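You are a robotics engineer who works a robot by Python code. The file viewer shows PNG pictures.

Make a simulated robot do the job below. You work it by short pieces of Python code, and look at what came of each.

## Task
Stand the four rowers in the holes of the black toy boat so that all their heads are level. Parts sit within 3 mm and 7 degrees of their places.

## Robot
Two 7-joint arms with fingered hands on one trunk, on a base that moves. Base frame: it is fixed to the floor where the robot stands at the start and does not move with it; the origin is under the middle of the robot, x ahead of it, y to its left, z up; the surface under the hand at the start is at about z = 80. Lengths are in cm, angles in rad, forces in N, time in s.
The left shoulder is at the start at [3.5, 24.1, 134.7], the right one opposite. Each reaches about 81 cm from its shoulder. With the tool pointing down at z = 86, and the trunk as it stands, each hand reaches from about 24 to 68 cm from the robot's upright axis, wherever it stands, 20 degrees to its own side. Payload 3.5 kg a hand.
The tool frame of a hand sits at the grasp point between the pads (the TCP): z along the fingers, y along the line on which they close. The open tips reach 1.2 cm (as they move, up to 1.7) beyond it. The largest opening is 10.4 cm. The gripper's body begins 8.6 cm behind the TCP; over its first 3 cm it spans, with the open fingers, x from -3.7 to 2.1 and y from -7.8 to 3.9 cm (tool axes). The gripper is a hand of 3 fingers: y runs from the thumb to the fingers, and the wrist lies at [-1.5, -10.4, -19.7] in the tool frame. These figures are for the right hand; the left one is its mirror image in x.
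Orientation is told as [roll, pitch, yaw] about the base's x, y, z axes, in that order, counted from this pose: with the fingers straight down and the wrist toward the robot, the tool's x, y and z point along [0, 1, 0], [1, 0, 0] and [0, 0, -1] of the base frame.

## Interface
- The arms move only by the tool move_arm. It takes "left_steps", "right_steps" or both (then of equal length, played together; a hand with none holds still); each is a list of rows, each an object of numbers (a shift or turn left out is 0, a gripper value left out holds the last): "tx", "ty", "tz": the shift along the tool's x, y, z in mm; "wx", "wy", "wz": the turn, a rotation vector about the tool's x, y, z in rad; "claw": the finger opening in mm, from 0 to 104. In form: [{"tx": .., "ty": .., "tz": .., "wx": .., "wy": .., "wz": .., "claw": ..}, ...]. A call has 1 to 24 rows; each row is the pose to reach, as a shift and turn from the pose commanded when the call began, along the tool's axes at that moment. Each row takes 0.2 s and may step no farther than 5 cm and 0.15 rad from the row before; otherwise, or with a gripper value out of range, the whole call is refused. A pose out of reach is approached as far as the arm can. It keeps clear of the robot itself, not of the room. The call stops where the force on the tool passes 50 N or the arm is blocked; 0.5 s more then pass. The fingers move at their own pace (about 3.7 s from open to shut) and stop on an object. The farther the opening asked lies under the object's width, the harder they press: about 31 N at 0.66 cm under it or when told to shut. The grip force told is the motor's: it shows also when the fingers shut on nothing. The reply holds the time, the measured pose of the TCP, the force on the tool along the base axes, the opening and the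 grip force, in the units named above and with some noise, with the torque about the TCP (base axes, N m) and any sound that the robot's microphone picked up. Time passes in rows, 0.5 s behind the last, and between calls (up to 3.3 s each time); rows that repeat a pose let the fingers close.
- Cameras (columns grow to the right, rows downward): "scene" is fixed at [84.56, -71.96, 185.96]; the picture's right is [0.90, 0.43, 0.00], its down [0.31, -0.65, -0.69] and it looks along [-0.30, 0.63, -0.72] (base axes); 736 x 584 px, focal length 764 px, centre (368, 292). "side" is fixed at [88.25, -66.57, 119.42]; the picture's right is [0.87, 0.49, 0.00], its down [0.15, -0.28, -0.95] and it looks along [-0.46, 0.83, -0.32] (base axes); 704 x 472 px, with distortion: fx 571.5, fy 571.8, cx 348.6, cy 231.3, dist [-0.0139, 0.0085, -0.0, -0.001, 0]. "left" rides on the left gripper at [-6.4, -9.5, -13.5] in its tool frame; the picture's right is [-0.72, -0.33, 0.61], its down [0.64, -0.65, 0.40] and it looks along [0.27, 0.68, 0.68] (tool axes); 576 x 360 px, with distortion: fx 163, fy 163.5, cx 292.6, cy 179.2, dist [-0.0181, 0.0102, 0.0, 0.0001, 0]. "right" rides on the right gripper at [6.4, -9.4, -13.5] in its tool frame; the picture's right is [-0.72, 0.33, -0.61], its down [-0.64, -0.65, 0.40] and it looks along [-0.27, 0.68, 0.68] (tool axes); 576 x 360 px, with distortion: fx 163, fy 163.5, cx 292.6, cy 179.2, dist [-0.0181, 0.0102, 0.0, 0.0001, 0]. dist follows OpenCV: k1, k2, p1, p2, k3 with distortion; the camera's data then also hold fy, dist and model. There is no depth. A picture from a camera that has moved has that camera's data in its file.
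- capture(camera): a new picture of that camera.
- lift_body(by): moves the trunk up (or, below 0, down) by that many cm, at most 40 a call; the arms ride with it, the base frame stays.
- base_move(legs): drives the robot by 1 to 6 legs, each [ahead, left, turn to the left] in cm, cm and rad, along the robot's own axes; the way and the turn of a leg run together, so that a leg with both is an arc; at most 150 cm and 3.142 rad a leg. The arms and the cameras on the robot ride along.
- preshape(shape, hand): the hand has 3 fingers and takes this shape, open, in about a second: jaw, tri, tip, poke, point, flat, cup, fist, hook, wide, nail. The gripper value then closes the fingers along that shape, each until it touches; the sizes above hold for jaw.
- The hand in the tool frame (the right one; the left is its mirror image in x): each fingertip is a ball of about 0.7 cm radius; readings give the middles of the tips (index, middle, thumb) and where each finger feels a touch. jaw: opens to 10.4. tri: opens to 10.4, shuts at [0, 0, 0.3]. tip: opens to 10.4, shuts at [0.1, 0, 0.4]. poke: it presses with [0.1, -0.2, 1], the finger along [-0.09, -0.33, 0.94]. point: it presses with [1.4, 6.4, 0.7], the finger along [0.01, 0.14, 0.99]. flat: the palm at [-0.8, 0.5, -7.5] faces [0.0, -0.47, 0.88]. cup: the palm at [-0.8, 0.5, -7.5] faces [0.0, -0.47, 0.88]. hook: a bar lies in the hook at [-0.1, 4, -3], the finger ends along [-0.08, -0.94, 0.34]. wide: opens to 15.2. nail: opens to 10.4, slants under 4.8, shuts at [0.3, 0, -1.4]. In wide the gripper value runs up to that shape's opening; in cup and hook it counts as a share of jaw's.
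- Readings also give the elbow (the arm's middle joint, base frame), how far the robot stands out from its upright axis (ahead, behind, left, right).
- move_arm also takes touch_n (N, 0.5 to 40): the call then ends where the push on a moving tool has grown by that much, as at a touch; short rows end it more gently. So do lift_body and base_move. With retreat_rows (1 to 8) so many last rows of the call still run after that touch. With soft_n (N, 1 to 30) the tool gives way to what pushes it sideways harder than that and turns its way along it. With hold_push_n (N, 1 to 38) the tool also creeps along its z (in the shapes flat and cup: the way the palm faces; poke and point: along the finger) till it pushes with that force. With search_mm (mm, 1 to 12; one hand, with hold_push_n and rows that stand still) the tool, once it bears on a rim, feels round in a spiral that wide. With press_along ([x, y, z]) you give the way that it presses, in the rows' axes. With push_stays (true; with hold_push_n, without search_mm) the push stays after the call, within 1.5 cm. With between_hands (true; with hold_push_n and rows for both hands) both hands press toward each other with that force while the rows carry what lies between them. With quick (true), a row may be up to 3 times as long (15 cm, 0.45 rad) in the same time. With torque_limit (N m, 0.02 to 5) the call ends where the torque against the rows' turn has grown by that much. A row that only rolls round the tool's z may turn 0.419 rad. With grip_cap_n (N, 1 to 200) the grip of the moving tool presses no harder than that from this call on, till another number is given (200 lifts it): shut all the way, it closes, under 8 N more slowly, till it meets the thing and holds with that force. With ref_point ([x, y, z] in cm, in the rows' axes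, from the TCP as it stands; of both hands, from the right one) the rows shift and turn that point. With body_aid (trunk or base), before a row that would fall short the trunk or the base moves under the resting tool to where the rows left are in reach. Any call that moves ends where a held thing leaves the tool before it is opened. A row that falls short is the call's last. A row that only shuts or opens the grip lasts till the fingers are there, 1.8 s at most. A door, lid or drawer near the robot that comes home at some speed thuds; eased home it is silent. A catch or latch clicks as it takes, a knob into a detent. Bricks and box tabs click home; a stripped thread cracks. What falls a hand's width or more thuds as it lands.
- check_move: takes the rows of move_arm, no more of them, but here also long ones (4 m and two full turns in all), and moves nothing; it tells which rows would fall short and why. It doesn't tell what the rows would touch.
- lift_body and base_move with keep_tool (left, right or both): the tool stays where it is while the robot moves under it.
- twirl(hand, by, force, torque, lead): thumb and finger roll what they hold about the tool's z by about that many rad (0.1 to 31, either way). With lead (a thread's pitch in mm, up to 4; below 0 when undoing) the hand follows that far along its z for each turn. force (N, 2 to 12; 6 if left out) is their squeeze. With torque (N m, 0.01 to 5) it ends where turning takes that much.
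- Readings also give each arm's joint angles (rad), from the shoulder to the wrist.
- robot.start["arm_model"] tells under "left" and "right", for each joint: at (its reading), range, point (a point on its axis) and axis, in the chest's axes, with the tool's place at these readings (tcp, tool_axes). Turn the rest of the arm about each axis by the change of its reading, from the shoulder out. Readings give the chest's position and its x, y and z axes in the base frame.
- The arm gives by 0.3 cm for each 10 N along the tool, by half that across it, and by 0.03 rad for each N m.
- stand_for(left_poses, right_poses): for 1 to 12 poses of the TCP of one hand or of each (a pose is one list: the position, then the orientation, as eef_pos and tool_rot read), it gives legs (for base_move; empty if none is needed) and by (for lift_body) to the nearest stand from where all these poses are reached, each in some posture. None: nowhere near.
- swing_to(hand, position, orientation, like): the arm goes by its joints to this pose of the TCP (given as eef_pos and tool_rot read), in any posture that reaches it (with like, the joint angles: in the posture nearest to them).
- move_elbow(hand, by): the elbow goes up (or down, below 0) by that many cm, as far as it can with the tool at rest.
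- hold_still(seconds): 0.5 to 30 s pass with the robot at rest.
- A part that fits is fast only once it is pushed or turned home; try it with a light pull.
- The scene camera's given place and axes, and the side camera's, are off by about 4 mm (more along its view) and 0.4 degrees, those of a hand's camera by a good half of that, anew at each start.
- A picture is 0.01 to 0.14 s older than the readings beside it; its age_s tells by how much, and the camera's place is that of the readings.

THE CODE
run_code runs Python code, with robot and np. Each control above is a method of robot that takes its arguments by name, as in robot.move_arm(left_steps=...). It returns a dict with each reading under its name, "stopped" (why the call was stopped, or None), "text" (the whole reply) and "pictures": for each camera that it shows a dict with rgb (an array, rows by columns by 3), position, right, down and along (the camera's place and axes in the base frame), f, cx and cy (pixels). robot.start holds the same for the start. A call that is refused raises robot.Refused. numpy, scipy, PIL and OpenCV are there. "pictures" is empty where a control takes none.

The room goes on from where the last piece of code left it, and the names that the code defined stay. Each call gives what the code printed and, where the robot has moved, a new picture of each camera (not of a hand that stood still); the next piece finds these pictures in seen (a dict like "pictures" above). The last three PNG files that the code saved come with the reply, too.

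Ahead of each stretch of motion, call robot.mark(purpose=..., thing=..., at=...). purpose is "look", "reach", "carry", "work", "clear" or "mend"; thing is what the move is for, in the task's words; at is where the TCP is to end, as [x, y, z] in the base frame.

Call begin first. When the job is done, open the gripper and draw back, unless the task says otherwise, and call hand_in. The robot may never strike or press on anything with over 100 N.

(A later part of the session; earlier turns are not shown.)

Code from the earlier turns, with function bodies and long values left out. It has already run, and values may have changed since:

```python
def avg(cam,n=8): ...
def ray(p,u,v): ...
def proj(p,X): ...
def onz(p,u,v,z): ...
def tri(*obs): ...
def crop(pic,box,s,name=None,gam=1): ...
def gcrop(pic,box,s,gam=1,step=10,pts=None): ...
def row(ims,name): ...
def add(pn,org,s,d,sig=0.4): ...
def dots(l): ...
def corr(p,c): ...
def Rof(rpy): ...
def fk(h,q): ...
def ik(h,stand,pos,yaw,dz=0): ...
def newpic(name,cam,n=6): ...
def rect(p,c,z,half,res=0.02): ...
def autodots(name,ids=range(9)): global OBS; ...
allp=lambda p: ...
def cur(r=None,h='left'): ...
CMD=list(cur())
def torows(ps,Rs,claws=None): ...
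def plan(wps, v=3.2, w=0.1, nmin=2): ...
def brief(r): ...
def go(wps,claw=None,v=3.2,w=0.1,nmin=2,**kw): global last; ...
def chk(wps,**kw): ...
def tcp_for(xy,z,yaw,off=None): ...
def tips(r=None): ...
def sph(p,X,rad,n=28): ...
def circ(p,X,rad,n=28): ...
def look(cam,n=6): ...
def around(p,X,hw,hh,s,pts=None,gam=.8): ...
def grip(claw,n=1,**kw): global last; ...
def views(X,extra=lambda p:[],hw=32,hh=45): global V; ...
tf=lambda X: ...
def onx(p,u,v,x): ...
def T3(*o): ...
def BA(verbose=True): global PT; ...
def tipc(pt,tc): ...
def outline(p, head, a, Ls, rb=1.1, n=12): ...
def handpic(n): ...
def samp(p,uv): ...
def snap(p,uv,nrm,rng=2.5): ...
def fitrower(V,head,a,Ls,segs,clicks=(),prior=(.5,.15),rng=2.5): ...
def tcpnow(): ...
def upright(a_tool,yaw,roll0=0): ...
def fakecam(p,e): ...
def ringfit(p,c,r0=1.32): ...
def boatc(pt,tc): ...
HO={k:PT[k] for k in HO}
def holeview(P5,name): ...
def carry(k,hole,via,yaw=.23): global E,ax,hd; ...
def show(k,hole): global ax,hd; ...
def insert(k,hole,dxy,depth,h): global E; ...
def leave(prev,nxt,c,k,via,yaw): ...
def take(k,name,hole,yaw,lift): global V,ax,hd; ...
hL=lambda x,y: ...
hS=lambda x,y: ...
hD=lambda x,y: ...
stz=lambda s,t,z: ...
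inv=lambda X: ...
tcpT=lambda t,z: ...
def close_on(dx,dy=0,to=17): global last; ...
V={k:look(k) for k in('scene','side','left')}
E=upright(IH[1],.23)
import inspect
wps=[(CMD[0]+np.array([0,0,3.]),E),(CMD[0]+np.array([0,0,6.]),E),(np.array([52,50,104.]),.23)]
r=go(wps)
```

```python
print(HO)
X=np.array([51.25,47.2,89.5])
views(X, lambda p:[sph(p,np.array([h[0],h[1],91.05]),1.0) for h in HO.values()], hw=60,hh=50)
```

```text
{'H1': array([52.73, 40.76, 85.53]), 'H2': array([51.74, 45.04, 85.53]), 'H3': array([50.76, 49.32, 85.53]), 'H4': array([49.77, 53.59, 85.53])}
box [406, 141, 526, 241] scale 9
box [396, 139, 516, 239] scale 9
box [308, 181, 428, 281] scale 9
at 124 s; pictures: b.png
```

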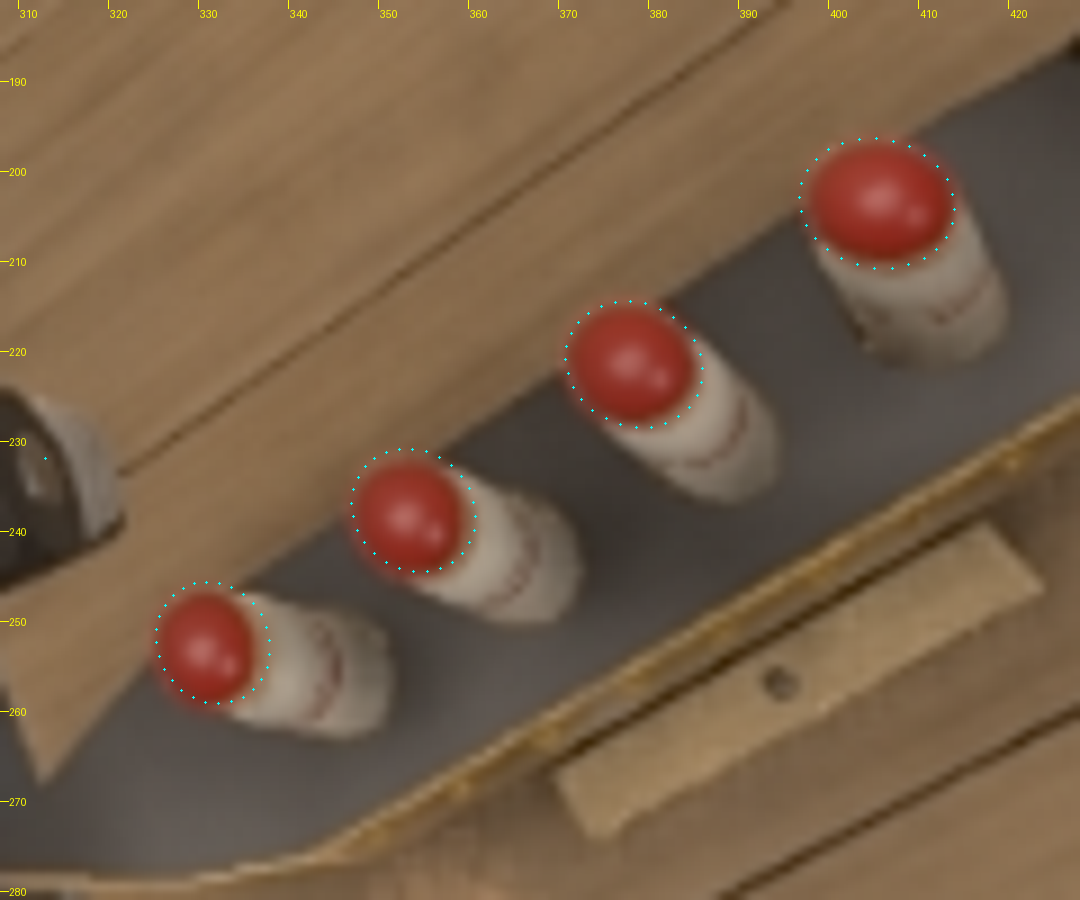

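```python
from PIL import Image
ims=[]
for k in ('scene','side'):
    p=V[k]
    pts=np.vstack([sph(p,np.array([h[0],h[1],91.05]),1.0,n=12) for h in HO.values()])
    ims.append(around(p,np.array([51.25,47.2,90.5]),24,36,12,pts))
row(ims,'a.png')
# red cap centroids
from scipy import ndimage as ndi
def capc(p,X,rad):
    u=proj(p,X)[0];im=np.asarray(p['rgb']).astype(float)
    yy,xx=np.mgrid[:im.shape[0],:im.shape[1]]
    m=((xx-u[0])**2+(yy-u[1])**2<rad**2)&(im[...,0]>2.0*im[...,1])&(im[...,0]>60)
    m=ndi.binary_fill_holes(m)
    l,n=ndi.label(m)
    if n==0: return None
    i=np.argmax(ndi.sum(m,l,range(1,n+1)))+1
    return np.array([xx[l==i].mean(),yy[l==i].mean()]),u,(l==i).sum()
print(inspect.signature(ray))
for k,h in HO.items():
    Xc=np.array([h[0],h[1],91.5])
    a=capc(V['left'],Xc,10);b=capc(V['scene'],Xc,6.5)
    print(k,a,b)
    try:
        print(tri((V['left'],*(a[0]+.5)),(V['scene'],*(b[0]+.5))))
    except Exception as e:
        print(tri((V['left'],a[0]+.5),(V['scene'],b[0]+.5)))
s0=np.asarray(robot.start['pictures']['scene']['rgb']);s1=np.asarray(V['scene']['rgb']).astype(np.uint8)
Image.fromarray(np.hstack([s0[130:,240:700],s1[130:,240:700]])).resize((1472,726)).save('c.png')
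```

```text
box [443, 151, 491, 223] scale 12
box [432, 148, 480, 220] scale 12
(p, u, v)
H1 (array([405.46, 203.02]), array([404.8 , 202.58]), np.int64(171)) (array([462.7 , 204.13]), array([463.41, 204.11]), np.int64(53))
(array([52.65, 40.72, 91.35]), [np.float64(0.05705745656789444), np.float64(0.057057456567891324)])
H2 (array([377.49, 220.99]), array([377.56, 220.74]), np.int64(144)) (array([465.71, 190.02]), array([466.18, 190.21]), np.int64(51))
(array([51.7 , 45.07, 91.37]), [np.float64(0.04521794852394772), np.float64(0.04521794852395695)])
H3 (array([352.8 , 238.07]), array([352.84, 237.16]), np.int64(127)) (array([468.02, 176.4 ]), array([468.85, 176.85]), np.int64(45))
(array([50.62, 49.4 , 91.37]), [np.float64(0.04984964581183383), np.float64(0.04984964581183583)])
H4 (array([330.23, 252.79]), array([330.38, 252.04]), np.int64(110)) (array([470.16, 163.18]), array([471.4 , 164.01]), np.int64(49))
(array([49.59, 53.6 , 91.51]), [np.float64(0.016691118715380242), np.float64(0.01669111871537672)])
at 124 s; pictures: a.png, c.png
```

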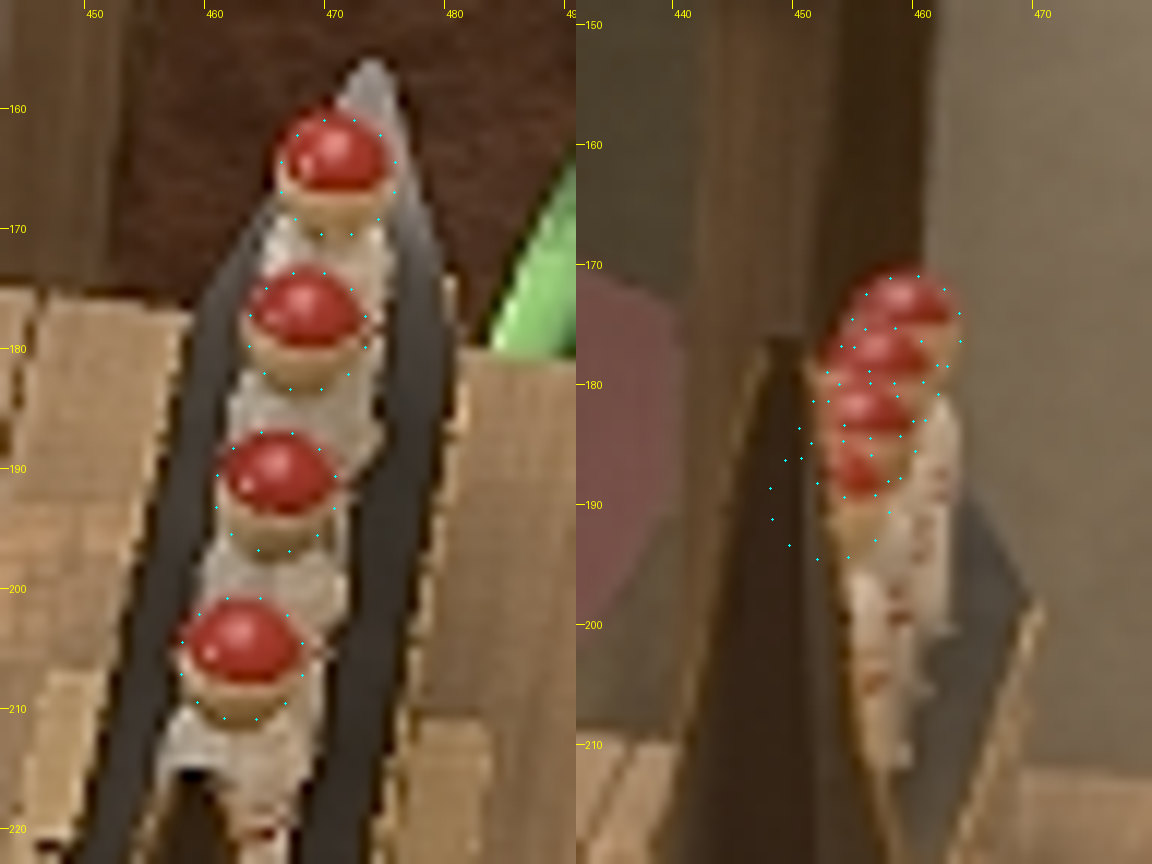

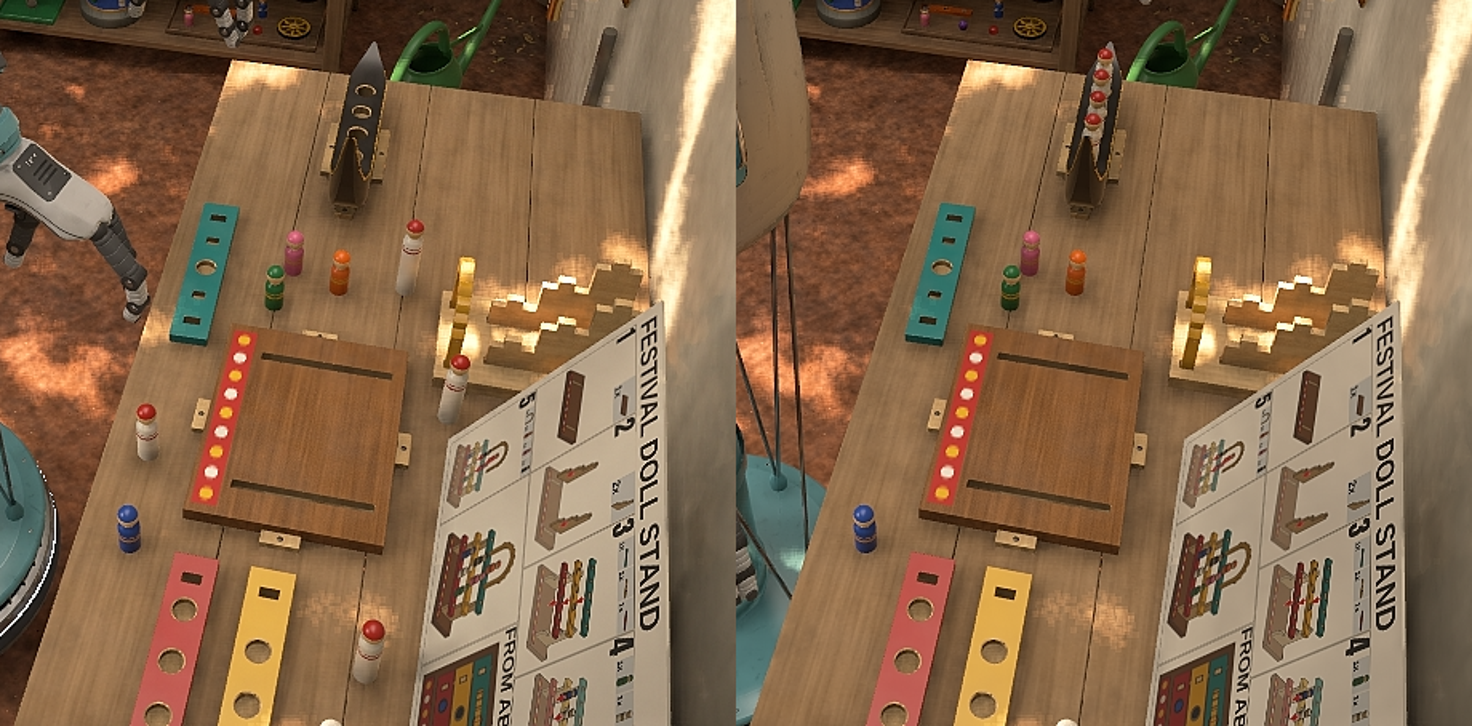

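Request:
hand_in()

```text
Handed in.
```

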